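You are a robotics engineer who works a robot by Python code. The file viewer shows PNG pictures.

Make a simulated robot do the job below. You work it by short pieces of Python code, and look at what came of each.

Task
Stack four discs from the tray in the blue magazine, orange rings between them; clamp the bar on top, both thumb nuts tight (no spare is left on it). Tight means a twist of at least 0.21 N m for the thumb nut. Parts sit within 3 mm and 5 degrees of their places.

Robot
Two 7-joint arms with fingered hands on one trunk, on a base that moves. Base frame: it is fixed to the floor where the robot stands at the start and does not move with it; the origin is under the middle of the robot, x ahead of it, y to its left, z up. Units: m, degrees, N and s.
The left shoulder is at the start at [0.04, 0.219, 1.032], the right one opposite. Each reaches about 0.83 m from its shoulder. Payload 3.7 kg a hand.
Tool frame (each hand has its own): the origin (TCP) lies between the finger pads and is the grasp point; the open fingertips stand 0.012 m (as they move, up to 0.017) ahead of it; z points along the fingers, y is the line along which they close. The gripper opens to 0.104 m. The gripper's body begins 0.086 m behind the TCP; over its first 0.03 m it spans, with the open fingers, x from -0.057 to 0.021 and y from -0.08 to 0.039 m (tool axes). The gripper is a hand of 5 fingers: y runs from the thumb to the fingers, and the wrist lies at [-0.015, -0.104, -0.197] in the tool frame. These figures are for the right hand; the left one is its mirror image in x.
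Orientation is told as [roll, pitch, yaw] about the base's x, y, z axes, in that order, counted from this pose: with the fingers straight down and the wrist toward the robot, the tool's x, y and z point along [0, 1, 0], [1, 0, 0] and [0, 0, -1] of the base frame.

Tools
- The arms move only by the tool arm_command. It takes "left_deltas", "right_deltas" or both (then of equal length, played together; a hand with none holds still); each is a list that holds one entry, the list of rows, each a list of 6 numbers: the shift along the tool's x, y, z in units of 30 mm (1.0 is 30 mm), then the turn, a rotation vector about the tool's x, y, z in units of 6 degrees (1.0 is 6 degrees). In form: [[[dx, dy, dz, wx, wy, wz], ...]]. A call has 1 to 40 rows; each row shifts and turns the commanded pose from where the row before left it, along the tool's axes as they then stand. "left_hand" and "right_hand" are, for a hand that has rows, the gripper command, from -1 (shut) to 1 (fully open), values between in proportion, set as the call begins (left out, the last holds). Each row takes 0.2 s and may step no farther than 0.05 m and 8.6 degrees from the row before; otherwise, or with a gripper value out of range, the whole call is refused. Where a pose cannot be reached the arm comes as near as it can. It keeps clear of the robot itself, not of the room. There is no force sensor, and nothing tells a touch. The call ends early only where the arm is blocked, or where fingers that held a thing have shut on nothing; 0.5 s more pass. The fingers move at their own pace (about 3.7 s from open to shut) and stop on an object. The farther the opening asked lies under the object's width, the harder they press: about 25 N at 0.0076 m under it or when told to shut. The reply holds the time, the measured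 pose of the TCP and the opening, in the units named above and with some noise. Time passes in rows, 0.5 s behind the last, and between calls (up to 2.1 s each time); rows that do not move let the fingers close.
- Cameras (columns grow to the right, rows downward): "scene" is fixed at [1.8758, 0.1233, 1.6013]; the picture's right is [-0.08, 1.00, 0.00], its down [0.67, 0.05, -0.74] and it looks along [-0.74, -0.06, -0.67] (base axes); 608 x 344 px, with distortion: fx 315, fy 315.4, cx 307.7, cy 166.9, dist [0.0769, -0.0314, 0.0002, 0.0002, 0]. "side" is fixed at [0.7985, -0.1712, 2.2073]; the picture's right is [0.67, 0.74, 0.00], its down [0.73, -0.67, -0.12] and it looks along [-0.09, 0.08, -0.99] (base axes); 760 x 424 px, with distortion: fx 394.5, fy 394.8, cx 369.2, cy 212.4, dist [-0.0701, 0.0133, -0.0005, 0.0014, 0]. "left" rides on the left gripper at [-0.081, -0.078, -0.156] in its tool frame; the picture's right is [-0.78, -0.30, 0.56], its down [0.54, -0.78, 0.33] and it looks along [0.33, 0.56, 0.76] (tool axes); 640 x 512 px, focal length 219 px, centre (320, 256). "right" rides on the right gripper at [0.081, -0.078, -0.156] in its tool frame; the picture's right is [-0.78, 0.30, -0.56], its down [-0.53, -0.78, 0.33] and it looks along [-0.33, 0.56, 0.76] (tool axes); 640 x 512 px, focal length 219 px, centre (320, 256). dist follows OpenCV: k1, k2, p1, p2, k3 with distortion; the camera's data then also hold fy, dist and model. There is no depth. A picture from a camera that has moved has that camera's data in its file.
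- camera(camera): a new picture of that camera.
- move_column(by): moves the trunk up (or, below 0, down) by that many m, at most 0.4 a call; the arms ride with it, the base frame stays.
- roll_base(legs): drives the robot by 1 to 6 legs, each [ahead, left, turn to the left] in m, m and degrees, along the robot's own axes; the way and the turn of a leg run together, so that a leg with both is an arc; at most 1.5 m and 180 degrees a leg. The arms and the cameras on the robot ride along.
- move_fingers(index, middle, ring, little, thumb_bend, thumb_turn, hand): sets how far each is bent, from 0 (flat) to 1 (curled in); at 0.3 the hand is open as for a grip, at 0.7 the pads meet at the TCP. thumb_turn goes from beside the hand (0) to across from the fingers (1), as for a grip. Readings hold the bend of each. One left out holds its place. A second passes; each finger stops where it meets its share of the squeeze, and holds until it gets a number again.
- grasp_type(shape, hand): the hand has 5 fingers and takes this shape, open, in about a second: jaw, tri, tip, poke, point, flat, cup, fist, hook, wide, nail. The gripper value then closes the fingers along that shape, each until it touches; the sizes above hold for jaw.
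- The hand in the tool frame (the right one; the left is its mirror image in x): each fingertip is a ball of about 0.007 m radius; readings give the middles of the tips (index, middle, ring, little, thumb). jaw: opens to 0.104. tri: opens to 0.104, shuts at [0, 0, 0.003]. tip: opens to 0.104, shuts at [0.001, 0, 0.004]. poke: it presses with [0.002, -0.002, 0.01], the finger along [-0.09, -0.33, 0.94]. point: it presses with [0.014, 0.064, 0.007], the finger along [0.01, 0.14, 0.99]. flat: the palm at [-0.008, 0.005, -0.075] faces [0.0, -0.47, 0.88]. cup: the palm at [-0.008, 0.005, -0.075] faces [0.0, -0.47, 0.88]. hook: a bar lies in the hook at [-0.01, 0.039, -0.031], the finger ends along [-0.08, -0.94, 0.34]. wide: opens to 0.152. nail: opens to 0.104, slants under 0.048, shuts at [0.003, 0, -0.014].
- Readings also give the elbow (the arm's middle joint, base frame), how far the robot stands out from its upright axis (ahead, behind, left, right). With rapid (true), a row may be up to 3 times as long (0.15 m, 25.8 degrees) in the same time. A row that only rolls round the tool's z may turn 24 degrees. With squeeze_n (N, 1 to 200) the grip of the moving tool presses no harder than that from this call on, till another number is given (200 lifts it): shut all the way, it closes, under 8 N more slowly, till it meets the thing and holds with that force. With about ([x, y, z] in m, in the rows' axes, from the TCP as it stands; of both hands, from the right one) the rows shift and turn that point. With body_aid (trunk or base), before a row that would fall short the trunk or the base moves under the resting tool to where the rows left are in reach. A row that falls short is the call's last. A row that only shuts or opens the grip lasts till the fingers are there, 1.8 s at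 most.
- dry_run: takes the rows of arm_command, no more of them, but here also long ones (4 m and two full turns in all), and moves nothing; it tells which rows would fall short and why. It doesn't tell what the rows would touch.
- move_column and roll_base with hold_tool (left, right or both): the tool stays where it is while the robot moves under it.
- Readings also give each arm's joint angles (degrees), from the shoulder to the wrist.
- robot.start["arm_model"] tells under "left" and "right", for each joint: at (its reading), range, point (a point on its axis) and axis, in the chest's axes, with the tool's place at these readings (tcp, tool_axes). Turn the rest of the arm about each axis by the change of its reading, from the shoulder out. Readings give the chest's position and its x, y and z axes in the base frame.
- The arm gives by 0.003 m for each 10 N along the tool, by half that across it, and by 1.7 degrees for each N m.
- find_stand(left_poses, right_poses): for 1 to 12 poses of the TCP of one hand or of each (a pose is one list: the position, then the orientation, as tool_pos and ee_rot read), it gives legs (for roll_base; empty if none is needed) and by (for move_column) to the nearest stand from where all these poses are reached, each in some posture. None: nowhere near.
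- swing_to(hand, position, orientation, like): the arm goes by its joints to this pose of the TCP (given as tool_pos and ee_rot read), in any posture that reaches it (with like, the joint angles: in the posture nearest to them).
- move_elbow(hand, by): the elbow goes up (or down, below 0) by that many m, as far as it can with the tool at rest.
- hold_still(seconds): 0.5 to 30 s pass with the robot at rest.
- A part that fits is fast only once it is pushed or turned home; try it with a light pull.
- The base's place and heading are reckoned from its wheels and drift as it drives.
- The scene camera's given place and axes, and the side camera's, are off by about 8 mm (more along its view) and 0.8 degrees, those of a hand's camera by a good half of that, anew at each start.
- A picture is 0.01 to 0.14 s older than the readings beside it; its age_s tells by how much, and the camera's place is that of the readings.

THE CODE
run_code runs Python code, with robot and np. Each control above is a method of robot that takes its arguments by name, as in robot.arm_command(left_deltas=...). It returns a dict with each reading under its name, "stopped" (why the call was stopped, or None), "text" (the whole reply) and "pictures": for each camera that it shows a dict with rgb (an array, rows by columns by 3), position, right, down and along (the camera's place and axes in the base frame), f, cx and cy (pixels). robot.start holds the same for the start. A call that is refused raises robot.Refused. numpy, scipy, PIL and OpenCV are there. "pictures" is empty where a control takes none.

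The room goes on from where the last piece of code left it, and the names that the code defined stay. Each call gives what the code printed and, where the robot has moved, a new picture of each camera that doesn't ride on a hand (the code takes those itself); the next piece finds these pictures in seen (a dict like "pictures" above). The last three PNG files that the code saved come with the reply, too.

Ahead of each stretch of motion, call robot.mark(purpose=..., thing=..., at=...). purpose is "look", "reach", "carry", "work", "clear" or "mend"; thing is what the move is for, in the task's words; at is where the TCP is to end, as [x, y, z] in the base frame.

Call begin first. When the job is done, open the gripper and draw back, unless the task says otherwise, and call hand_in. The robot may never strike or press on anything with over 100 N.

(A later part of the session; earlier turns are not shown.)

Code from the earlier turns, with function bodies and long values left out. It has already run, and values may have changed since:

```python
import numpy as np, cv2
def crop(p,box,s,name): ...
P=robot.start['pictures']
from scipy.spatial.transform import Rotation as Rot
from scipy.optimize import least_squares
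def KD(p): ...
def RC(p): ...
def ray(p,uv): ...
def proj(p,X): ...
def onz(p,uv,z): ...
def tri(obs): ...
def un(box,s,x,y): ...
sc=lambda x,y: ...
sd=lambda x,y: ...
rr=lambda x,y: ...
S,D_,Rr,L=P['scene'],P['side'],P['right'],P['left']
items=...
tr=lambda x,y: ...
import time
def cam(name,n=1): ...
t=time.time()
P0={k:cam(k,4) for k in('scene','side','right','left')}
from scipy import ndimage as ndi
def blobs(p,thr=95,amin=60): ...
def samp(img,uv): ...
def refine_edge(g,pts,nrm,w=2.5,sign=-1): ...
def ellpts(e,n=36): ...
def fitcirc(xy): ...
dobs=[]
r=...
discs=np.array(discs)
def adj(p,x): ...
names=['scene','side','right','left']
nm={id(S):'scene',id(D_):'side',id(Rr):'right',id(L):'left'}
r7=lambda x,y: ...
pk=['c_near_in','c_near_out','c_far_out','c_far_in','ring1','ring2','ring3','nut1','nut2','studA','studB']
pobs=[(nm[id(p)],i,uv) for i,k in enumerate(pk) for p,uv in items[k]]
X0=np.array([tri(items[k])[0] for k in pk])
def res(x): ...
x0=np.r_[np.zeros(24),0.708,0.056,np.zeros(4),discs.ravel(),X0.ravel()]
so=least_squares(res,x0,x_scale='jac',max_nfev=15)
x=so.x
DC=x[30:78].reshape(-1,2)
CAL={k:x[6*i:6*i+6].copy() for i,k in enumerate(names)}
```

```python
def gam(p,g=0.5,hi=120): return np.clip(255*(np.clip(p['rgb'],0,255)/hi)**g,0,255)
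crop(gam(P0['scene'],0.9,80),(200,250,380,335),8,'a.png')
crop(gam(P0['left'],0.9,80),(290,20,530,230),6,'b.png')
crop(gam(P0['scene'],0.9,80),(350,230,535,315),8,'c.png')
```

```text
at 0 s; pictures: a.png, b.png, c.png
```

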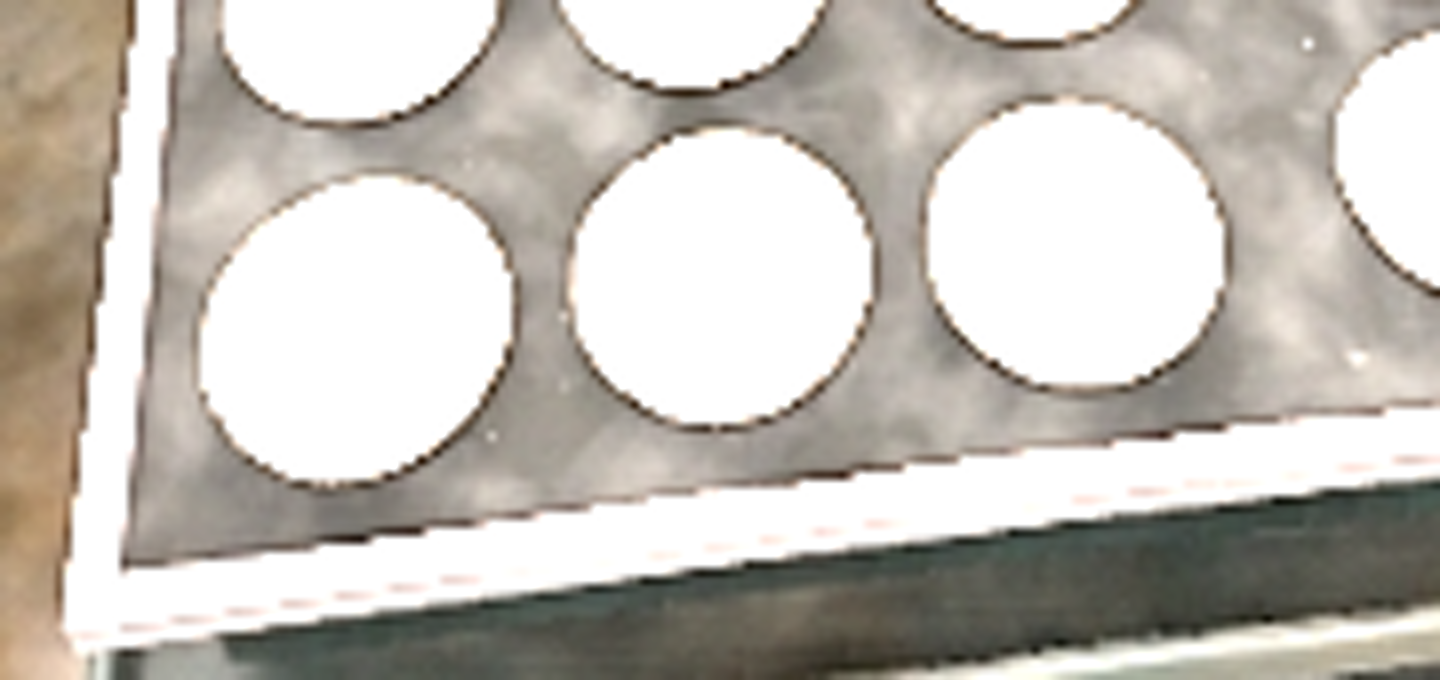

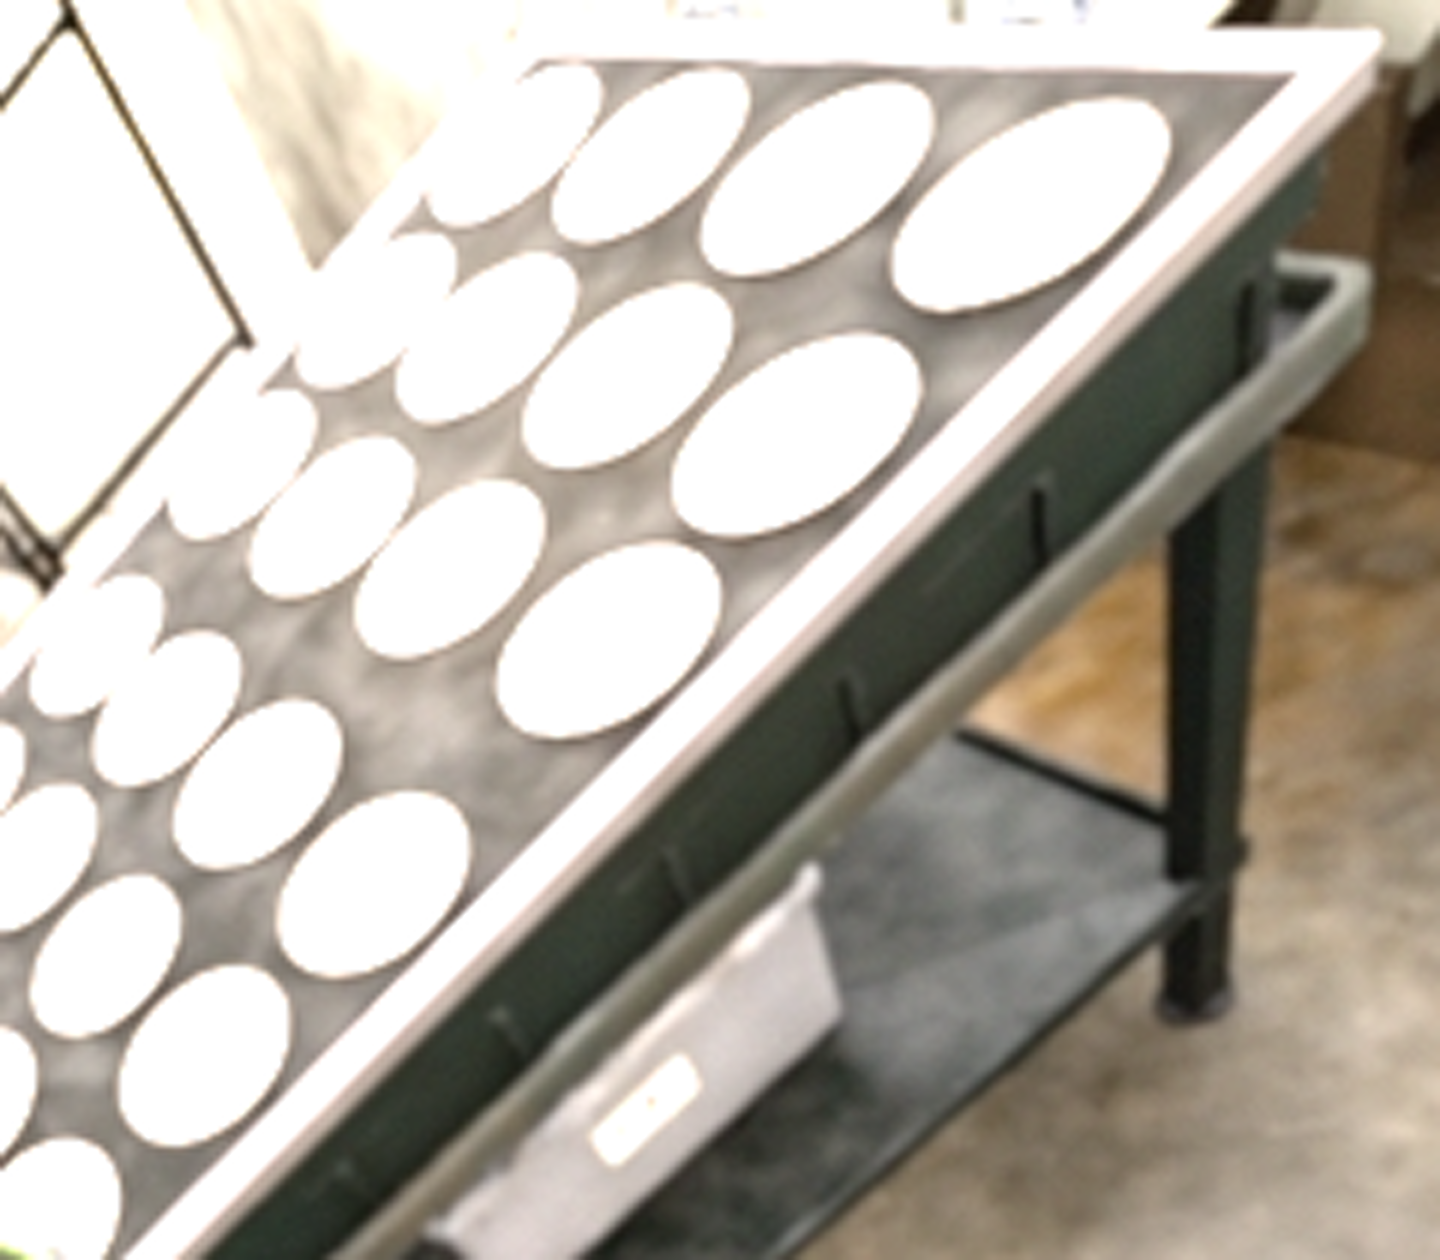

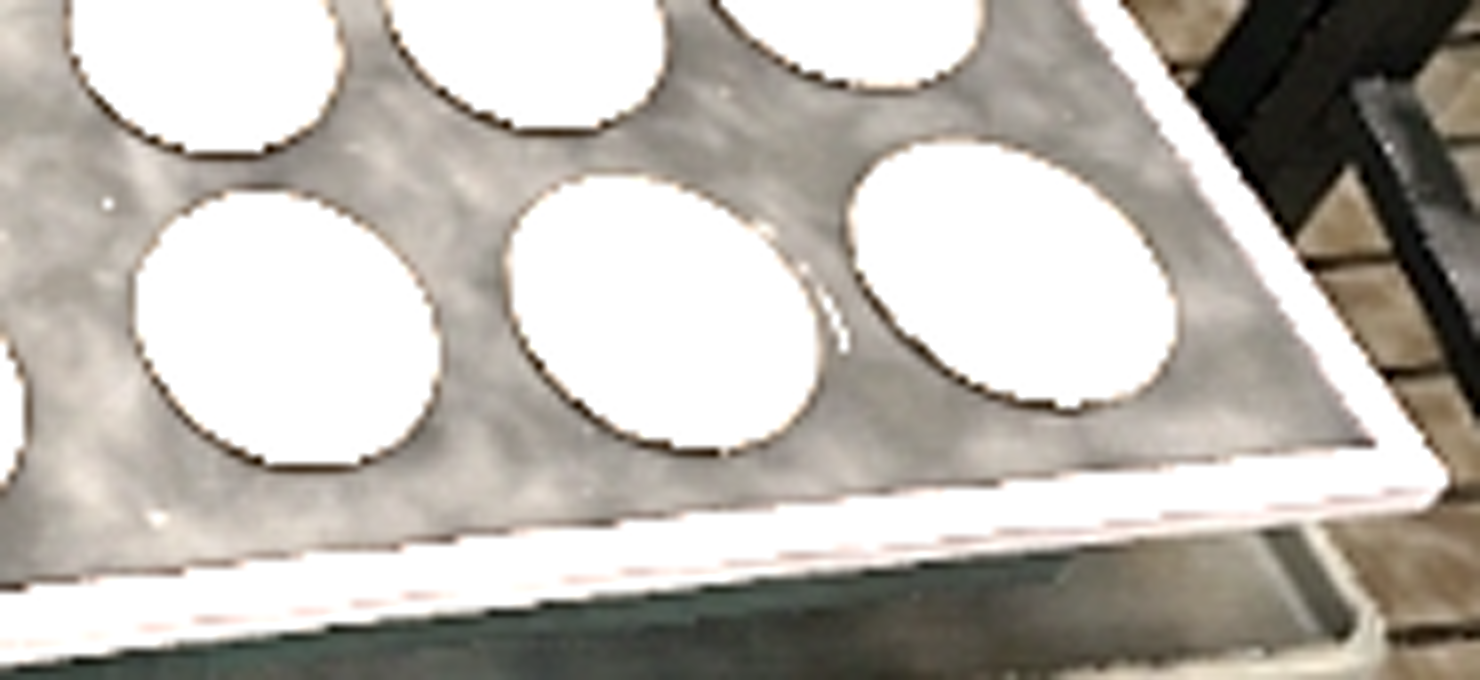

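```python
AM=robot.start['arm_model']
R0=np.array([[0,1,0],[1,0,0],[0,0,-1.]]).T
def Rt(rpy): return Rot.from_euler('xyz',rpy,degrees=True).as_matrix()@R0
def rpy_of(R): return Rot.from_matrix(R@R0.T).as_euler('xyz',degrees=True)
def rod(a,t):
    K=np.array([[0,-a[2],a[1]],[a[2],0,-a[0]],[-a[1],a[0],0]]);return np.eye(3)+np.sin(t)*K+(1-np.cos(t))*K@K
AMn={h:dict(at=np.array(m['at']),pt=np.array(m['point']),ax=np.array(m['axis'])/np.linalg.norm(m['axis'],axis=1)[:,None],tcp=np.array(m['tcp']),R=np.array(m['tool_axes']).T,rg=np.array(m['range'])) for h,m in AM.items()}
def fk(h,q):
    m=AMn[h];R=np.eye(3);t=np.zeros(3);pts=[];axs=[]
    for i in range(7):
        p=R@m['pt'][i]+t;a=R@m['ax'][i];pts.append(p);axs.append(a)
        Q=rod(a,np.radians(q[i]-m['at'][i]));R=Q@R;t=Q@(t-p)+p
    return R@m['tcp']+t,R@m['R'],np.array(pts),np.array(axs)
def ik(h,p,R,q0,it=40):
    m=AMn[h];q=np.array(q0,float);mid=m['rg'].mean(1);hw=(m['rg'][:,1]-m['rg'][:,0])/2
    for k in range(it):
        pp,RR,pts,axs=fk(h,q)
        e=np.r_[p-pp,0.3*cv2.Rodrigues(R@RR.T)[0].ravel()]
        J=np.r_[np.cross(axs,pp-pts).T,0.3*axs.T]
        Ji=J.T@np.linalg.inv(J@J.T+1e-4*np.eye(6))
        g=-((q-mid)/hw)**3*0.15*(k<it-4)
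        dq=Ji@e+(np.eye(7)-Ji@J)@g
        dq*=min(1,0.3/np.abs(dq).max())
        q=np.clip(q+np.degrees(dq),m['rg'][:,0]+2,m['rg'][:,1]-2)
    pp,RR,pts,axs=fk(h,q)
    e=np.linalg.norm(np.r_[p-pp,0.3*cv2.Rodrigues(R@RR.T)[0].ravel()])
    return q,e,np.min(np.minimum(q-m['rg'][:,0],m['rg'][:,1]-q)),pts
def Rz(a): return Rot.from_euler('z',a,degrees=True).as_matrix()
def tryst(st,verbose=True):
    x,y,hd,dz=st;B=Rz(hd);c=np.array([x,y,1.0305+dz])
    T={'left':[(1.024,-.186,.72,-33),(1.0,-.05,.72,-33),(.971,.074,.72,-33),(1.163,-.159,.72,-33),(.787,-.526,.85,-88),(.787,-.526,.74,-88)],
       'right':[(.6,-.513,.72,-72),(.475,-.551,.72,-72),(.616,-.672,.72,-72),(.787,-.526,.85,-72),(.787,-.526,.74,-72),(.787,-.526,.74,18),(.6,-.513,.72,18),(.45,-.668,.73,-90),(.444,-.733,.72,-60),(.874,-.667,.72,-30)]}
    out=[]
    for h in T:
        q=AMn[h]['at'];o=[]
        for t in T[h]:
            q,e,mg,pts=ik(h,B.T@(np.array(t[:3])-c),B.T@Rt([0,0,t[3]]),q);o.append(int(mg) if e<.002 else -1)
        out.append(o)
    for h in('right','left'):
      for s in((.752,-.5746,.81),(.822,-.477,.81)):
        y0=-20 if h=='right' else -80
        qs,e,mg,_=ik(h,B.T@(np.array(s)-c),B.T@Rt([0,0,y0]),AMn[h]['at']);rg=[]
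        for sg in(-1,1):
            q=qs;yw=y0
            while abs(yw-y0)<200:
                q,e,mg,_=ik(h,B.T@(np.array(s)-c),B.T@Rt([0,0,yw+sg*10]),q,12)
                if e>.002:break
                yw+=sg*10
            rg.append(yw)
        out.append(rg)
    print(st,out)
for st in[(.5,-.08,-45,0),(.5,-.08,-45,.15),(.53,-.1,-45,.15),(.5,-.1,-35,.15),(.55,-.08,-55,.15),(.55,-.08,-45,.08),(.45,-.05,-45,.1)]: tryst(st)
cs={k:adj(P0[k],CAL[k]) for k in names}
print(onz(cs['side'],[(390,85),(420,55),(683,252)],0))
print(tri([(cs['side'],(117,367)),(cs['right'],rr(1272,222))]))
print(onz(cs['side'],[(290,170),(240,125),(337,120),(322,158)],0.2))
```

```text
(0.5, -0.08, -45, 0) [[19, 7, 5, 36, 31, 29], [-1, -1, 32, 11, 18, 52, 24, 20, 38, 42], [-40, 0], [-20, -20], [-100, -30], [-100, 40]]
(0.5, -0.08, -45, 0.15) [[-1, -1, -1, 21, 28, 23], [27, 22, 49, 12, 29, 54, 42, 37, 56, 23], [-20, -20], [-20, -20], [-100, -40], [-100, 20]]
(0.53, -0.1, -45, 0.15) [[-1, -1, -1, 14, 29, 25], [22, 18, 45, 8, 26, 58, 36, 33, 51, 38], [-20, -20], [-20, -20], [-100, -40], [-110, 30]]
(0.5, -0.1, -35, 0.15) [[2, -1, -1, 27, 18, 13], [20, 16, 41, 6, 25, 54, 33, 29, 36, 44], [-20, -20], [-20, -20], [-90, -70], [-100, 0]]
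(0.55, -0.08, -55, 0.15) [[-1, -1, -1, 6, 31, 20], [27, 24, 52, 14, 31, 49, 45, 41, 62, 20], [-20, -20], [-20, -20], [-110, -30], [-110, 60]]
(0.55, -0.08, -45, 0.08) [[2, -1, -1, 19, 25, 22], [10, 9, 37, 7, 19, 49, 29, 26, 47, 48], [-20, -10], [-20, -20], [-100, -50], [-110, 20]]
(0.45, -0.05, -45, 0.1) [[12, 4, -1, 39, 19, 17], [-1, -1, -1, -1, -1, -1, -1, -1, -1, -1], [-20, -20], [-20, -20], [-90, -50], [-90, 20]]
[[0.144  0.6086 0.    ]
 [0.1254 0.8712 0.    ]
 [2.0192 1.1915 0.    ]]
(array([ 0.6565, -0.6637,  1.3575]), [array([35.2, -3.9]), array([75. , 14.2])])
[[ 0.1924 -0.1622  0.2   ]
 [-0.1734 -0.1986  0.2   ]
 [ 0.1575  0.1979  0.2   ]
 [ 0.2578  0.0029  0.2   ]]
at 0 s; pictures: none, as the robot has not moved
```

```python
def sub1(a,p,q):
    p=p-a*(a@p);q=q-a*(a@q);return np.arctan2(a@np.cross(p,q),p@q)
def three(a1,a2,a3,R):
    # R = rot(a1,t1) rot(a2,t2) rot(a3,t3)
    p=a3;q=R@a3;c=a1@a2
    al=(c*(a2@p)-a1@q)/(c*c-1);be=(c*(a1@q)-a2@p)/(c*c-1);n=np.cross(a1,a2)
    g2=(1-al*al-be*be-2*al*be*c)/(n@n)
    if g2<0: return []
    o=[]
    for s in(1,-1):
        z=al*a1+be*a2+s*np.sqrt(g2)*n
        t2=sub1(a2,p,z);t1=sub1(a1,z,q)
        M=(rod(a1,t1)@rod(a2,t2)).T@R;t3=sub1(a3,a2,M@a2);o.append(np.array([t1,t2,t3]))
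    return o
for h,m in AMn.items():
    qs=np.linspace(12,144,200)
    m['q4']=qs;m['d4']=np.array([np.linalg.norm(rod(m['ax'][3],np.radians(q-m['at'][3]))@(m['pt'][5]-m['pt'][3])+m['pt'][3]-m['pt'][1]) for q in qs])
print(m['d4'][[0,10,50,-1]])
def aik(h,p,R,sws=np.arange(-30,151,10)):
    m=AMn[h];s=m['pt'][1];Rr_=R@m['R'].T
    w=p+Rr_@(m['pt'][5]-m['tcp']);d=np.linalg.norm(w-s)
    if d>m['d4'].max()-.003 or d<m['d4'][-1]: return []
    q4=np.interp(-d,-m['d4'],m['q4']);R4=rod(m['ax'][3],np.radians(q4-m['at'][3]))
    w0=R4@(m['pt'][5]-m['pt'][3])+m['pt'][3]-s;e0=m['pt'][3]-s
    def fr(u,v):
        u=u/np.linalg.norm(u);v=v-u*(u@v);v/=np.linalg.norm(v);return np.array([u,v,np.cross(u,v)]).T
    F0=fr(w0,e0);F1=fr(w-s,np.array([0,0,-1.]));o=[]
    for sw in sws:
        Rs=rod(F1[:,0],np.radians(sw)*(1 if h=='left' else -1))@F1@F0.T
        for i,a in enumerate(three(*m['ax'][:3],Rs)):
            for j,b in enumerate(three(*m['ax'][4:],(Rs@R4).T@Rr_)):
                q=m['at']+np.degrees(np.r_[a,0,b]);q[3]=q4;q=(q+180)%360-180
                mg=np.min(np.minimum(q-m['rg'][:,0],m['rg'][:,1]-q))
                if mg>0: o.append((mg,sw,np.sign(q[5]),q))
    return o
def best(h,st,t,sg=None):
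    x,y,hd,dz=st;B=Rz(hd);c=np.array([x,y,1.0305+dz])
    sg=sg or (1 if h=='left' else -1)
    o=[a for a in aik(h,B.T@(np.array(t[:3])-c),B.T@Rt([0,0,t[3]])) if a[2]==sg]
    return max(o,key=lambda a:a[0]) if o else None
for dz in(0,.18):
  st=(.52,-.09,-45,dz);print(st)
  for yw in range(-160,121,20):
    b=best('right',st,(.752,-.5746,.81,yw));print(yw,b and (int(b[0]),b[1],b[3].round()))
```

```text
[0.6108 0.6084 0.5786 0.2277]
(0.52, -0.09, -45, 0)
-160 (8, np.int64(130), array([ 109.,   11., -130.,   72.,  111., -100.,  163.]))
-140 (17, np.int64(130), array([ 112.,   13., -130.,   83.,  102.,  -94.,  153.]))
-120 (20, np.int64(120), array([ 109.,   21., -122.,   93.,   85.,  -95.,  143.]))
-100 (23, np.int64(120), array([ 112.,   25., -123.,  103.,   75.,  -87.,  131.]))
-80 (31, np.int64(110), array([ 106.,   35., -115.,  110.,   62.,  -84.,  114.]))
-60 (30, np.int64(90), array([ 87.,  45., -91., 114.,  50., -85.,  86.]))
-40 (29, np.int64(70), array([ 62.,  47., -60., 114.,  47., -83.,  53.]))
-20 (33, np.int64(60), array([ 52.,  45., -44., 111.,  55., -79.,  24.]))
0 (39, np.int64(60), array([ 53.,  46., -43., 104.,  70., -75.,  -1.]))
20 (48, np.int64(80), array([ 75.,  52., -73.,  95.,  97., -62., -27.]))
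40 (46, np.int64(90), array([ 87.,  48., -89.,  85., 118., -65., -56.]))
60 (36, np.int64(90), array([ 87.,  42., -90.,  74., 124., -78., -77.]))
80 (27, np.int64(100), array([  93.,   34., -102.,   63.,  134.,  -88.,  -99.]))
100 (17, np.int64(110), array([  97.,   25., -112.,   54.,  139.,  -97., -120.]))
120 (13, np.int64(130), array([ 103.,   15., -132.,   49.,  149., -102., -143.]))
(0.52, -0.09, -45, 0.18)
-160 (8, np.int64(90), array([  70.,   12.,  -96.,   57.,   68., -107.,  162.]))
-140 (15, np.int64(100), array([  76.,   16., -107.,   69.,   67.,  -99.,  154.]))
-120 (25, np.int64(110), array([  82.,   18., -118.,   81.,   64.,  -89.,  147.]))
-100 (27, np.int64(110), array([  83.,   23., -119.,   90.,   53.,  -83.,  136.]))
-80 (35, np.int64(100), array([  75.,   33., -109.,   97.,   37.,  -79.,  117.]))
-60 (42, np.int64(90), array([ 65.,  41., -95., 101.,  27., -71.,  93.]))
-40 (42, np.int64(40), array([ 21.,  28., -32., 101.,  17., -72.,  30.]))
-20 (45, np.int64(40), array([ 21.,  29., -27.,  98.,  33., -67.,   4.]))
0 (52, np.int64(50), array([ 28.,  35., -34.,  92.,  55., -62., -18.]))
20 (61, np.int64(80), array([ 53.,  45., -71.,  83.,  89., -48., -41.]))
40 (55, np.int64(80), array([ 57.,  40., -73.,  71., 103., -59., -69.]))
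60 (46, np.int64(90), array([ 67.,  34., -87.,  59., 118., -69., -93.]))
80 (35, np.int64(100), array([  73.,   25., -100.,   46.,  127.,  -79., -114.]))
100 (24, np.int64(110), array([  75.,   15., -110.,   33.,  131.,  -90., -135.]))
120 (16, np.int64(120), array([  75.,    6., -121.,   20.,  133.,  -99., -155.]))
at 0 s; pictures: none, as the robot has not moved
```

```python
T={'left':[(1.024,-.186,.72,-33),(1.0,-.05,.72,-33),(.971,.074,.72,-33),(.937,.241,.72,-33),(1.163,-.159,.72,-33),(1.143,-.03,.72,-33),(.787,-.526,.85,-88),(.787,-.526,.74,-88)],
   'right':[(.6,-.513,.72,-72),(.475,-.551,.72,-72),(.616,-.672,.72,-72),(.787,-.526,.85,-72),(.787,-.526,.74,18),(.6,-.513,.72,18),(.475,-.551,.72,-20),(.45,-.668,.73,-90),(.444,-.733,.72,-60),(.874,-.667,.72,-30),(.822,-.477,.81,-110),(.822,-.477,.81,70),(.752,-.575,.81,-120),(.752,-.575,.81,60)]}
for st in[(.52,-.09,-45,0),(.52,-.09,-45,.12),(.52,-.1,-35,.12),(.52,-.1,-25,.12),(.52,-.1,-35,0),(.54,-.11,-35,.12),(.54,-.11,-35,.18),(.50,-.12,-35,.12)]:
    print(st,[[ (lambda b:int(b[0]) if b else -1)(best(h,st,t)) for t in T[h]] for h in T])
print(robot.find_stand(left_poses=[[*t[:3],0,0,t[3]] for t in T['left']],right_poses=[[*t[:3],0,0,t[3]] for t in T['right'][2:]])['text'])
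for k,o in {'postC_top':[(cs['scene'],sc(657,352)),(cs['side'],sd(772,581)),(cs['right'],r7(395,275))],'postD_top':[(cs['scene'],sc(435,465)),(cs['side'],sd(795,789)),(cs['right'],r7(545,229))],
 'postC_b':[(cs['scene'],sc(688,470)),(cs['side'],sd(800,567)),(cs['right'],r7(290,355))],'postD_b':[(cs['scene'],sc(485,583)),(cs['side'],sd(822,764)),(cs['right'],r7(445,300))],
 'A_b':[(cs['scene'],sc(520,476)),(cs['side'],sd(716,677))],'B_b':[(cs['scene'],sc(660,572)),(cs['side'],sd(908,654)),(cs['right'],r7(318,219))]}.items(): print(k,*tri(o))
print(onz(cs['side'],[sd(235,347),sd(359,488)],.722))
crop(P0['side'],(0,250,420,424),3,'a.png');crop(P0['scene'],(0,0,240,344),3,'b.png')
```

```text
(0.52, -0.09, -45, 0) [[16, 3, 3, 20, 34, 32, 31, 30], [3, -1, 30, 29, 46, 21, 11, 17, 36, 52, 22, 39, 20, 36]]
(0.52, -0.09, -45, 0.12) [[-1, 4, 19, 25, 19, 24, 30, 27], [19, 14, 43, 30, 58, 34, 25, 30, 49, 44, 22, 45, 21, 43]]
(0.52, -0.1, -35, 0.12) [[4, 4, 19, 31, 25, 27, 19, 17], [12, 10, 35, 27, 47, 27, 21, 24, 43, 61, 15, 49, 17, 47]]
(0.52, -0.1, -25, 0.12) [[9, 5, 16, 35, 34, 31, 7, 3], [8, 9, 30, 18, 39, 24, 21, 22, 39, 66, 9, 51, 12, 48]]
(0.52, -0.1, -35, 0) [[21, 8, 5, 21, 38, 33, 20, 19], [-1, -1, 21, 23, 35, 13, 6, 11, 30, 60, 19, 42, 19, 40]]
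(0.54, -0.11, -35, 0.12) [[1, 3, 19, 28, 20, 24, 19, 17], [10, 9, 31, 22, 42, 25, 21, 23, 42, 64, 11, 51, 14, 48]]
(0.54, -0.11, -35, 0.18) [[-1, 2, 23, 30, 15, 19, 19, 14], [21, 21, 41, 26, 51, 35, 28, 33, 44, 60, 14, 53, 16, 51]]
(0.5, -0.12, -35, 0.12) [[5, 9, 22, 35, 30, 31, 24, 21], [13, 8, 33, 28, 47, 25, 18, 21, 39, 58, 15, 49, 16, 48]]
legs: [[0.525, -0.225, 0.0], [0.0, 0.0, -15.0]]
by: 0.1
postC_top [ 0.7388 -0.4919  0.8032] [array([-0.3, -0.5]), array([0.3, 0.4]), array([-0.8,  0.3])]
postD_top [ 0.8361 -0.5617  0.8006] [array([-0. , -0.3]), array([0.3, 0.3]), array([-0.2,  0.3])]
postC_b [ 0.7385 -0.4921  0.7275] [array([0.5, 0.1]), array([-0.4,  0.3]), array([ 0.2, -0.1])]
postD_b [ 0.8358 -0.56    0.7276] [array([0. , 0.1]), array([-0.2, -0. ]), array([-0. , -0.2])]
A_b [ 0.7541 -0.5731  0.7312] [array([ 0.2, -0. ]), array([-0.1,  0.3])]
B_b [ 0.8224 -0.4772  0.729 ] [array([0.3, 0.1]), array([-0.3,  0.2]), array([ 0. , -0.2])]
[[ 0.3967 -0.6674  0.722 ]
 [ 0.5165 -0.6651  0.722 ]]
at 0 s; pictures: scene, side, a.png, b.png
```

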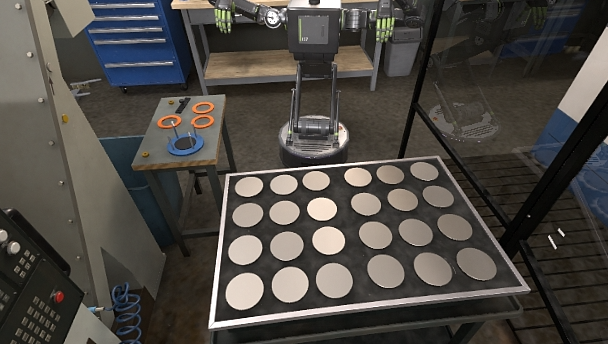

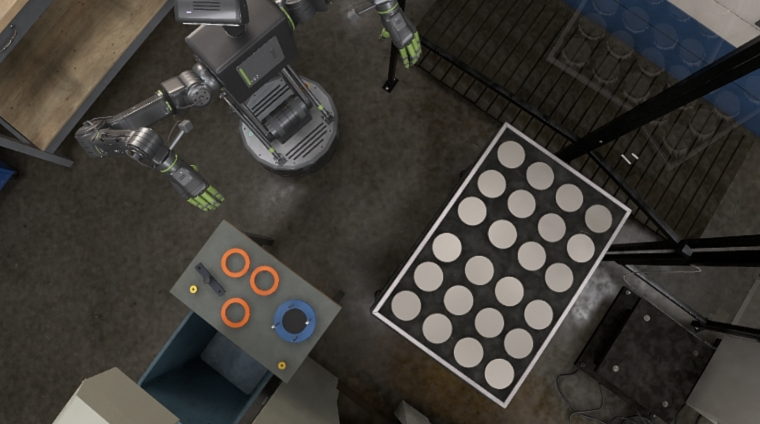

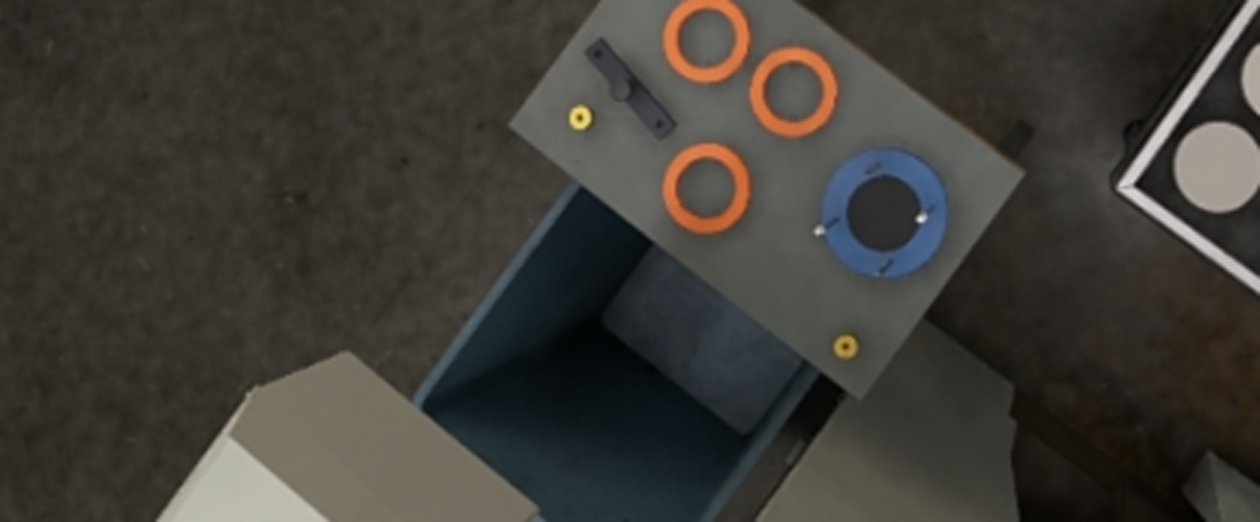

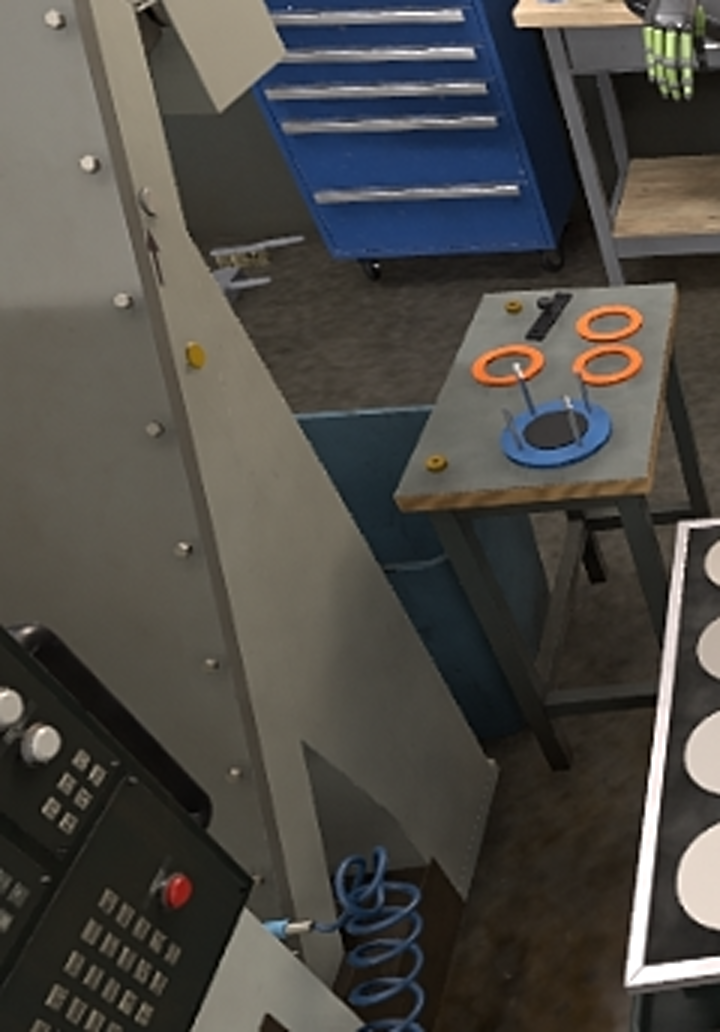

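```python
print(tri([(cs['scene'],(73,37)),(cs['right'],rr(1076,414))]),tri([(cs['scene'],(95,19)),(cs['right'],rr(1250,356))]),tri([(cs['scene'],(95,19)),(cs['side'],(116,367))]),tri([(cs['scene'],(73,37)),(cs['side'],(179,420))]))
T={'left':[(1.024,-.186,.72,-55),(1.0,-.05,.72,-55),(.971,.074,.72,-55),(.937,.241,.72,-55),(1.163,-.159,.72,-45),(1.143,-.03,.72,-45),(1.024,-.186,.85,-55),(1.0,-.05,.85,-55),(.971,.074,.85,-55),(.9,-.35,.85,-72),(.787,-.526,.85,-88),(.787,-.526,.74,-88),(.874,-.667,.73,-80)],
   'right':[(.6,-.513,.72,-20),(.475,-.551,.72,-10),(.475,-.551,.8,-10),(.616,-.672,.72,-20),(.65,-.526,.85,10),(.787,-.526,.85,18),(.787,-.526,.74,18),(.45,-.668,.73,-45),(.444,-.733,.72,-60),(.874,-.667,.72,-30),(.822,-.477,.81,-110),(.822,-.477,.81,70),(.752,-.575,.81,-110),(.752,-.575,.81,70)]}
for st in[(.5,-.09,-45,0),(.5,-.09,-45,.08),(.5,-.09,-45,.14),(.5,-.09,-38,.14),(.48,-.09,-45,.1),(.52,-.09,-42,.12)]:
    print(st,[[ (lambda b:int(b[0]) if b else -1)(best(h,st,t)) for t in T[h]] for h in T])
st=(.5,-.09,-45,.12)
for t in T['left']:
    b=best('left',st,t);print(t,b and (b[1],b[3].round()))
```

```text
(array([ 0.7778, -0.8057,  1.1764]), [array([-0.2, -0.3]), array([-0.6,  0.1])]) (array([ 0.7145, -0.7405,  1.2572]), [array([ -4.8, -11.9]), array([-35.5,   7.7])]) (array([ 0.5666, -0.8538,  1.1689]), [array([-0.1, -0. ]), array([ 0.1, -0.1])]) (array([ 0.7792, -0.8065,  1.1765]), [array([-0.7, -0.2]), array([ 0.3, -0.8])])
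(0.5, -0.09, -45, 0) [[23, 13, 14, 20, 25, 32, 19, 8, 9, 25, 32, 32, -1], [9, 14, 10, 42, 23, 47, 50, 25, 36, 48, 22, 38, 23, 29]]
(0.5, -0.09, -45, 0.08) [[21, 22, 22, 25, 34, 21, 20, 10, 11, 26, 32, 30, -1], [18, 23, 14, 50, 24, 48, 57, 33, 44, 43, 22, 43, 22, 34]]
(0.5, -0.09, -45, 0.14) [[16, 23, 31, 28, 35, 27, 24, 14, 15, 26, 31, 28, -1], [27, 31, 20, 58, 28, 52, 58, 41, 52, 33, 22, 42, 26, 36]]
(0.5, -0.09, -38, 0.14) [[18, 20, 32, 31, 29, 24, 29, 17, 16, 30, 22, 18, -1], [24, 29, 18, 53, 22, 45, 57, 38, 49, 48, 21, 46, 24, 39]]
(0.48, -0.09, -45, 0.1) [[22, 23, 28, 27, 26, 22, 25, 15, 15, 30, 33, 30, -1], [23, 25, 16, 54, 27, 53, 57, 35, 46, 34, 19, 39, 23, 34]]
(0.52, -0.09, -42, 0.12) [[15, 20, 25, 27, 32, 29, 21, 9, 10, 28, 26, 24, -1], [21, 27, 17, 51, 22, 44, 55, 37, 48, 49, 20, 46, 23, 37]]
(1.024, -0.186, 0.72, -55) (np.int64(70), array([   7.,   54.,  -29.,  107., -146.,   50., -153.]))
(1.0, -0.05, 0.72, -55) (np.int64(20), array([ -15.,    8.,   35.,  116., -142.,   78.,  143.]))
(0.971, 0.074, 0.72, -55) (np.int64(30), array([ -23.,    6.,   56.,  116., -126.,   84.,  126.]))
(0.937, 0.241, 0.72, -55) (np.int64(50), array([ -38.,   13.,   73.,   98., -104.,   84.,  106.]))
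(1.163, -0.159, 0.72, -45) (np.int64(110), array([  65.,   65., -100.,   81., -127.,   24., -136.]))
(1.143, -0.03, 0.72, -45) (np.int64(120), array([  54.,   82.,  -96.,   90., -123.,   13., -145.]))
(1.024, -0.186, 0.85, -55) (np.int64(80), array([  25.,   70.,  -37.,  121., -132.,   60., -143.]))
(1.0, -0.05, 0.85, -55) (np.int64(20), array([  -7.,   18.,   39.,  131., -136.,  101.,  159.]))
(0.971, 0.074, 0.85, -55) (np.int64(30), array([ -23.,   18.,   64.,  131., -116.,  101.,  145.]))
(0.9, -0.35, 0.85, -72) (np.int64(90), array([  76.,   45.,  -94.,  115., -135.,   58., -124.]))
(0.787, -0.526, 0.85, -88) (np.int64(90), array([  80.,    9.,  -96.,   83., -123.,   51., -138.]))
(0.787, -0.526, 0.74, -88) (np.int64(80), array([  64.,    6.,  -93.,   72., -135.,   45., -143.]))
(0.874, -0.667, 0.73, -80) None
at 0 s; pictures: none, as the robot has not moved
```

```python
T=[(1.024,-.186,.72,40),(1.0,-.05,.72,40),(.971,.074,.72,40),(1.163,-.159,.72,40),(1.143,-.03,.72,40),(.9,-.35,.85,30),(.787,-.526,.85,18),(.787,-.526,.74,18),
   (.6,-.513,.72,-20),(.475,-.551,.72,-10),(.475,-.551,.8,-10),(.616,-.672,.72,-20),(.65,-.526,.85,10),(.45,-.668,.73,-45),(.444,-.733,.72,-60),(.874,-.667,.72,-30),(.822,-.477,.81,-110),(.822,-.477,.81,-40),(.822,-.477,.81,70),(.752,-.575,.81,-110),(.752,-.575,.81,-50),(.752,-.575,.81,70)]
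for st in[(.55,-.05,-20,.12),(.55,-.05,-20,.17),(.53,-.03,-10,.17),(.53,-.02,0,.17),(.52,0,0,.17),(.52,0,-10,.17),(.54,-.02,-15,.17),(.54,-.02,-15,.12)]:
    print(st,[ (lambda b:int(b[0]) if b else -1)(best('right',st,t)) for t in T])
st=(.53,-.02,-12,.16)
for t in T:
    b=best('right',st,t);print(t,b and (b[1],b[3].round()))
```

```text
(0.55, -0.05, -20, 0.12) [42, 26, 9, -1, -1, 26, 30, 41, 20, 27, 23, 44, 17, 36, 43, 66, 11, 15, 48, 22, 19, 39]
(0.55, -0.05, -20, 0.17) [38, 24, 7, -1, -1, 31, 34, 48, 27, 29, 26, 47, 21, 36, 42, 66, 14, 21, 51, 24, 24, 42]
(0.53, -0.03, -10, 0.17) [51, 37, 19, -1, -1, 29, 35, 48, 23, 26, 25, 43, 24, 35, 43, 65, 14, 20, 49, 27, 25, 42]
(0.53, -0.02, 0, 0.17) [59, 50, 32, 32, 27, 23, 34, 39, 19, 22, 22, 41, 24, 35, 42, 66, 14, 17, 37, 24, 25, 27]
(0.52, 0, 0, 0.17) [62, 52, 35, 23, 28, 28, 35, 40, 22, 26, 23, 43, 24, 38, 43, 60, 16, 21, 38, 27, 29, 28]
(0.52, 0, -10, 0.17) [53, 40, 24, -1, -1, 34, 42, 49, 29, 30, 25, 46, 30, 39, 48, 54, 17, 25, 45, 29, 31, 37]
(0.54, -0.02, -15, 0.17) [47, 33, 17, -1, -1, 32, 38, 52, 29, 30, 25, 46, 27, 38, 46, 60, 15, 23, 48, 28, 28, 40]
(0.54, -0.02, -15, 0.12) [50, 36, 19, -1, -1, 27, 34, 45, 24, 27, 23, 44, 22, 37, 43, 69, 15, 17, 45, 21, 22, 38]
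(1.024, -0.186, 0.72, 40) (np.int64(90), array([ 60.,  28., -95.,  74.,  67., -28.,   1.]))
(1.0, -0.05, 0.72, 40) (np.int64(70), array([ 51.,  14., -86.,  77.,  41., -41.,  21.]))
(0.971, 0.074, 0.72, 40) (np.int64(60), array([ 48.,  -3., -88.,  70.,  29., -47.,  33.]))
(1.163, -0.159, 0.72, 40) None
(1.143, -0.03, 0.72, 40) None
(0.9, -0.35, 0.85, 30) (np.int64(40), array([  9.,  36.,  -5., 113.,  54., -80., -21.]))
(0.787, -0.526, 0.85, 18) (np.int64(60), array([-21.,  51.,  28., 106.,  76., -70., -36.]))
(0.787, -0.526, 0.74, 18) (np.int64(110), array([-14.,  78., -23.,  93., 106., -22., -48.]))
(0.6, -0.513, 0.72, -20) (np.int64(50), array([-38.,   5.,  51., 113.,  54., -60., -41.]))
(0.475, -0.551, 0.72, -10) (np.int64(50), array([-37.,   6.,  73.,  96.,  72., -78., -75.]))
(0.475, -0.551, 0.8, -10) (np.int64(50), array([-41.,   8.,  78., 108.,  76., -85., -64.]))
(0.616, -0.672, 0.72, -20) (np.int64(40), array([-21.,  27.,  57.,  81.,  61., -66., -52.]))
(0.65, -0.526, 0.85, 10) (np.int64(50), array([-36.,  28.,  57., 118.,  75., -84., -46.]))
(0.45, -0.668, 0.73, -45) (np.int64(30), array([-23.,  14.,  84.,  86.,  53., -72., -51.]))
(0.444, -0.733, 0.72, -60) (np.int64(20), array([-16.,  22.,  86.,  74.,  40., -65., -42.]))
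(0.874, -0.667, 0.72, -30) (np.int64(50), array([ 10.,  43.,   4.,  65.,  43., -46.,  -2.]))
(0.822, -0.477, 0.81, -110) (np.int64(100), array([  70.,   60., -100.,  108.,   53., -100.,  153.]))
(0.822, -0.477, 0.81, -40) (np.int64(0), array([ -1.,  -1.,  29., 122.,   0., -84.,  -1.]))
(0.822, -0.477, 0.81, 70) (np.int64(90), array([ 24.,  71., -41.,  86., 112., -67., -87.]))
(0.752, -0.575, 0.81, -110) (np.int64(110), array([  74.,   78., -108.,  109.,   48.,  -88.,  142.]))
(0.752, -0.575, 0.81, -50) (np.int64(10), array([ -4.,   8.,  43., 117.,  10., -83.,  -0.]))
(0.752, -0.575, 0.81, 70) (np.int64(100), array([  12.,   78.,  -33.,   72.,  123.,  -75., -107.]))
at 0 s; pictures: none, as the robot has not moved
```

```python
def show(r,keys=('stopped','time','right_tool_pos','right_ee_rot','right_gripper_width','right_bend','right_fingertips','right_joint angles','right_elbow','chest position')):
    for k in keys: print(k,r.get(k))
robot.mark(purpose='reach',thing='first disc on the tray',at=[0.855,-0.395,1.086])
r=robot.roll_base(legs=[[0.52,-0.025,0]]);print(r['text'])
if not r['stopped']:
    r=robot.move_column(by=0.16,hold_tool='right');print(r['text'])
V1=cam('right',2);crop(V1,(0,0,640,512),2,'a.png')
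```

```text
time: 3.2
left_tool_pos: [0.9216, 0.2812, 1.0848]
left_ee_rot: [-0.1, 0.0, -0.1]
left_gripper_width: 0.1033
left_shape: jaw
left_bend: [0.3, 0.3, 0.3, 0.3, 0.3, 0.97]
left_fingertips: [[-0.0058, 0.0574, 0.0036], [0.011, 0.059, 0.0039], [0.0278, 0.0602, 0.0], [0.0431, 0.0566, -0.0188], [0.0004, -0.0595, 0.0018]]
left_joint angles: [112.6, 68.1, -63.2, 112.9, -89.7, 104.4, -136.3]
left_elbow: [0.6822, 0.4797, 1.0912]
right_tool_pos: [0.8536, -0.4007, 1.0867]
right_ee_rot: [0.0, -0.1, -0.1]
right_gripper_width: 0.1035
right_shape: jaw
right_bend: [0.3, 0.3, 0.3, 0.3, 0.3, 0.97]
right_fingertips: [[0.0057, 0.0579, 0.0028], [-0.0103, 0.059, 0.0039], [-0.0285, 0.0596, -0.0003], [-0.0432, 0.0569, -0.0192], [-0.0002, -0.0591, 0.0017]]
right_joint angles: [23.7, 106.6, 20.2, 116.3, 107.3, -88.3, 30.9]
right_elbow: [0.5392, -0.5538, 1.1284]
trunk travel left (down, up): [-0.269, 0.203]
robot x, y, heading: [0.5223, -0.0284, -0.2]
stands out: [0.471, 0.413, 0.579, 0.596]
chest position: [0.5219, -0.0285, 1.0313]
chest axes: [[1.0, -0.003, 0.0013], [0.003, 1.0, 0.0003], [-0.0013, -0.0003, 1.0]]
time: 6.2
left_tool_pos: [0.923, 0.2811, 1.2437]
left_ee_rot: [-0.1, 0.1, -0.1]
left_gripper_width: 0.1033
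left_shape: jaw
left_bend: [0.3, 0.3, 0.3, 0.3, 0.3, 0.97]
left_fingertips: [[-0.0058, 0.0574, 0.0036], [0.011, 0.059, 0.0039], [0.0278, 0.0602, 0.0], [0.0431, 0.0566, -0.0188], [0.0004, -0.0595, 0.0018]]
left_joint angles: [112.8, 68.0, -63.4, 112.8, -89.7, 104.4, -136.3]
left_elbow: [0.6849, 0.4777, 1.2522]
right_tool_pos: [0.8566, -0.4011, 1.0857]
right_ee_rot: [0.0, 0.0, 0.0]
right_gripper_width: 0.1035
right_shape: jaw
right_bend: [0.3, 0.3, 0.3, 0.3, 0.3, 0.97]
right_fingertips: [[0.0057, 0.0579, 0.0028], [-0.0103, 0.059, 0.0039], [-0.0285, 0.0596, -0.0003], [-0.0432, 0.0569, -0.0192], [-0.0002, -0.0591, 0.0017]]
right_joint angles: [13.2, 59.9, 31.4, 135.8, 73.0, -112.0, 28.2]
right_elbow: [0.6129, -0.527, 1.0508]
trunk travel left (down, up): [-0.429, 0.043]
robot x, y, heading: [0.5224, -0.0284, -0.2]
stands out: [0.474, 0.325, 0.579, 0.576]
chest position: [0.5256, -0.0282, 1.1906]
chest axes: [[1.0, -0.0031, -0.0009], [0.0031, 1.0, 0.0002], [0.0009, -0.0002, 1.0]]
at 6 s; pictures: scene, side, a.png
```

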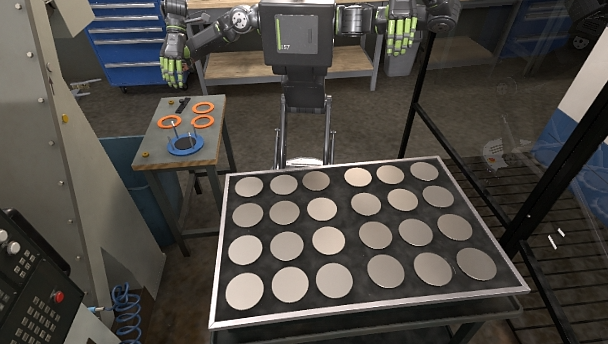

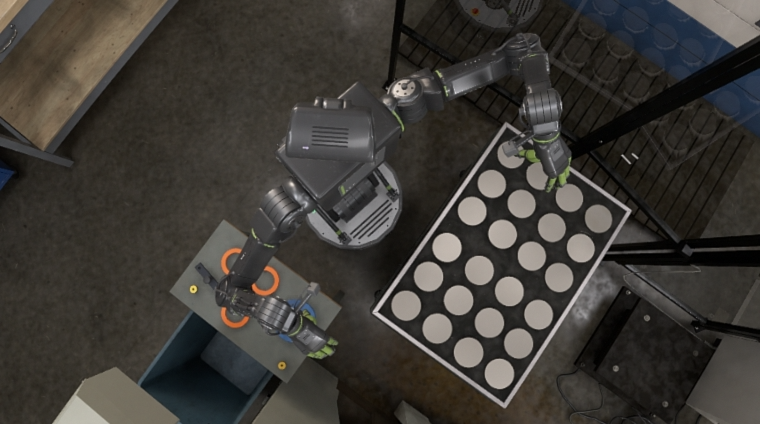

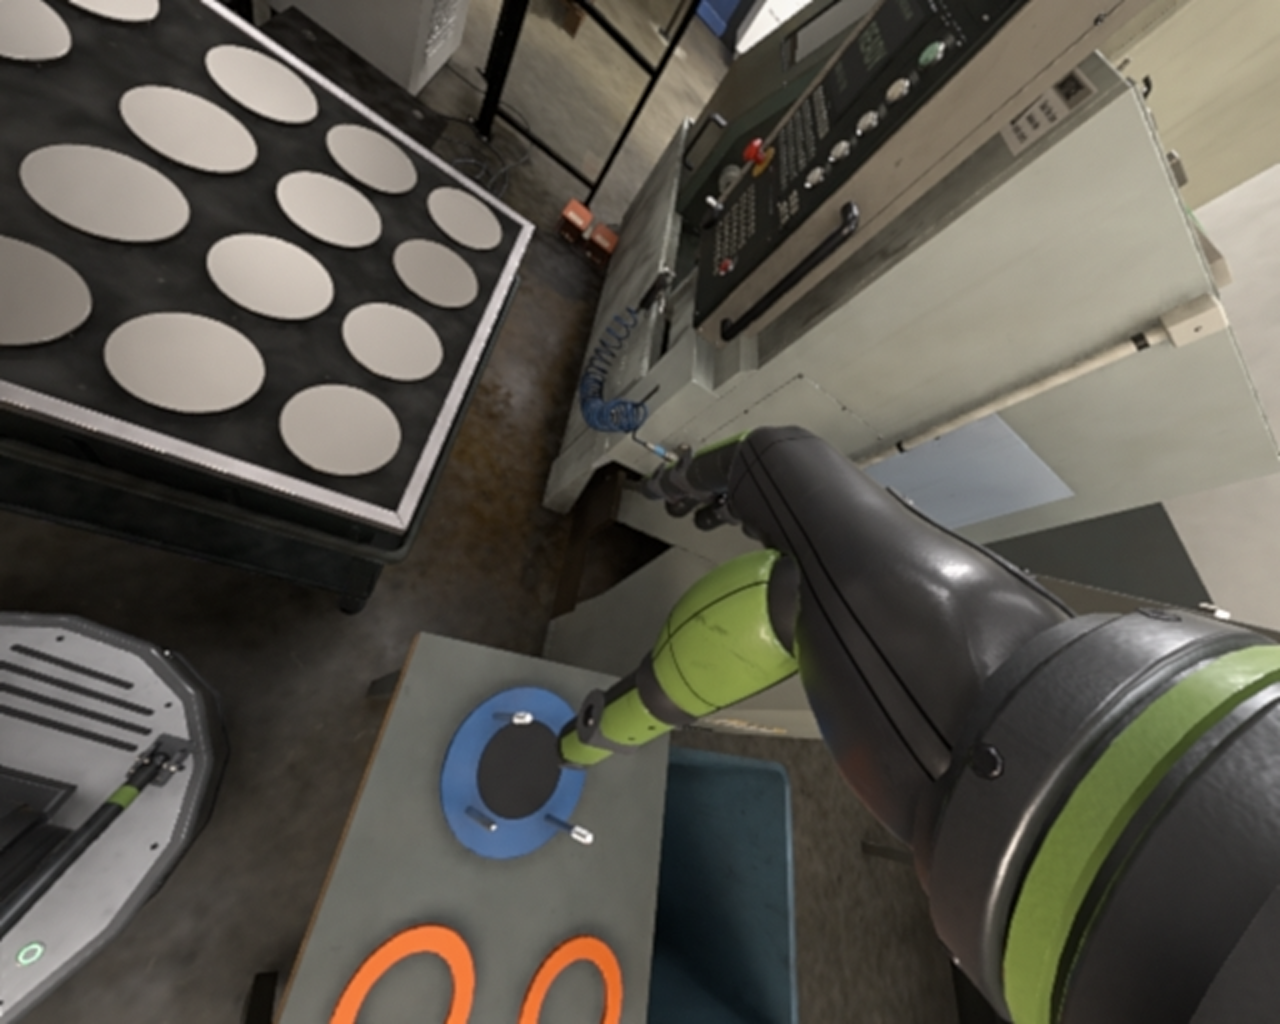

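```python
from scipy.spatial.transform import Slerp
CUR={'p':np.array(r['right_tool_pos']),'R':Rt(r['right_ee_rot'])};LAST=r
V1['rd']=r
VIEWS=[V1]
def plan(wps,step=0.04,ang=7.5,blend=0.03,ease=True,p0=None,R0_=None):
    """wps: list of (pos, rpy or R). returns poses of rows on a rounded path"""
    ps=[CUR['p'] if p0 is None else p0]+[np.array(w[0],float) for w in wps]
    Rs=[CUR['R'] if R0_ is None else R0_]+[(Rt(w[1]) if np.ndim(w[1])==1 else w[1]) for w in wps]
    stp=[w[2] if len(w)>2 else step for w in wps]
    L=[max(np.linalg.norm(ps[i+1]-ps[i])/stp[i],np.degrees(Rot.from_matrix(Rs[i].T@Rs[i+1]).magnitude())/ang,1e-3) for i in range(len(wps))]
    s=np.r_[0,np.cumsum(L)];sl=Slerp(s,Rot.from_matrix(Rs));ps=np.array(ps)
    lin=lambda t:np.array([np.interp(t,s,ps[:,k]) for k in range(3)])
    def pos(t):
        for i in range(1,len(wps)):
            a=min(.45,blend/max(np.linalg.norm(ps[i]-ps[i-1]),1e-6))*L[i-1];b=min(.45,blend/max(np.linalg.norm(ps[i+1]-ps[i]),1e-6))*L[i]
            if blend>0 and s[i]-a<t<s[i]+b:
                u=(t-s[i]+a)/(a+b);return (1-u)**2*lin(s[i]-a)+2*u*(1-u)*ps[i]+u*u*lin(s[i]+b)
        return lin(t)
    n=int(np.ceil(s[-1]-1e-6))
    if ease and n>=3:
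        w=np.r_[.5,np.ones(n-1),.5]
    else: w=np.ones(max(n,1))
    ts=np.minimum(np.cumsum(w)/w.sum()*s[-1],s[-1])
    return [(pos(t),sl(t).as_matrix()) for t in ts]
def rows_of(poses):
    p,R=CUR['p'],CUR['R'];rows=[]
    for q,Q in poses:
        rows.append([float(v) for v in np.r_[R.T@(q-p)/0.03,np.degrees(Rot.from_matrix(R.T@Q).as_rotvec())/6]]);p,R=q,Q
    return rows
def brief(r):
    print('t',r['time'],'stop',r['stopped'],'pos',r['right_tool_pos'],'rot',r['right_ee_rot'],'err mm',((np.array(r['right_tool_pos'])-CUR['p'])*1e3).round(1),'w',r['right_gripper_width'],'q',r['right_joint angles'])
def run(poses,hand=None,wait=0,**kw):
    global LAST
    rows=rows_of(poses)+[[0.]*6]*wait
    a=dict(right_deltas=[rows],**kw)
    if hand is not None:a['right_hand']=float(hand)
    r=robot.arm_command(**a);LAST=r
    if poses: CUR['p'],CUR['R']=poses[-1]
    brief(r)
    extra=[l for l in r['text'].split('\n') if not l.startswith(('left_','right_','time','trunk','robot x','stands','chest'))]
    if extra: print(extra)
    if r['stopped']: raise RuntimeError(r['stopped'])
    return r
def go(wps,hand=None,wait=0,step=0.04,ang=7.5,blend=0.03,**kw): return run(plan(wps,step,ang,blend),hand,wait,**kw)
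def dry(wps,**k): print(robot.dry_run(right_deltas=[rows_of(plan(wps,**k))])['text'])
def look(n=2):
    v=cam('right',n);v['rd']=LAST;v['cmd']=(CUR['p'].copy(),CUR['R'].copy());VIEWS.append(v);return v
tgt=[1.025,-0.187,0.80]
dry([(tgt,[0,0,45])])
robot.mark(purpose='reach',thing='first disc on the tray',at=[1.025,-0.187,0.725])
r=robot.grasp_type(shape='wide',hand='right');show(r)
r=go([(tgt,[0,0,45])],hand=0.76);show(r);print(r['pictures'].keys())
V2=look();crop(V2,(0,0,640,512),2,'a.png')
```

```text
every row is in reach
right fingertips at the last pose, as now bent (base frame): [[1.061, -0.142, 0.798], [1.074, -0.153, 0.797], [1.086, -0.165, 0.8], [1.095, -0.177, 0.819], [0.982, -0.229, 0.798]]
stopped None
time 7.2
right_tool_pos [0.8566, -0.4012, 1.0862]
right_ee_rot [0.0, 0.0, -0.1]
right_gripper_width 0.1512
right_bend [0.15, 0.17, 0.15, 0.01, 0.0, 1.0]
right_fingertips [[0.0056, 0.0826, -0.0145], [-0.0105, 0.0823, -0.0122], [-0.0276, 0.081, -0.0144], [-0.0458, 0.0766, -0.0365], [0.0001, -0.0831, -0.0136]]
right_joint angles [13.3, 60.0, 31.3, 135.7, 73.1, -112.1, 28.2]
right_elbow [0.6129, -0.527, 1.0508]
chest position [0.5256, -0.0281, 1.1906]
t 10.5 stop None pos [1.0241, -0.1846, 0.8011] rot [0.2, 0.1, 44.9] err mm [-0.9  2.4  1.1] w 0.1324 q [27.4, 32.6, -33.1, 95.4, 51.0, -65.2, -14.9]
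["right joints allow a turn about the tool's z of: [130.0, -150.0]"]
stopped None
time 10.5
right_tool_pos [1.0241, -0.1846, 0.8011]
right_ee_rot [0.2, 0.1, 44.9]
right_gripper_width 0.1324
right_bend [0.22, 0.22, 0.2, 0.14, 0.0, 1.0]
right_fingertips [[0.0058, 0.0729, -0.0065], [-0.0115, 0.0732, -0.0049], [-0.0283, 0.0745, -0.0082], [-0.0429, 0.0677, -0.0272], [0.0001, -0.0732, -0.0071]]
right_joint angles [27.4, 32.6, -33.1, 95.4, 51.0, -65.2, -14.9]
right_elbow [0.7034, -0.4092, 0.9573]
chest position [0.5257, -0.0284, 1.1905]
dict_keys([])
at 10 s; pictures: scene, side, a.png
```

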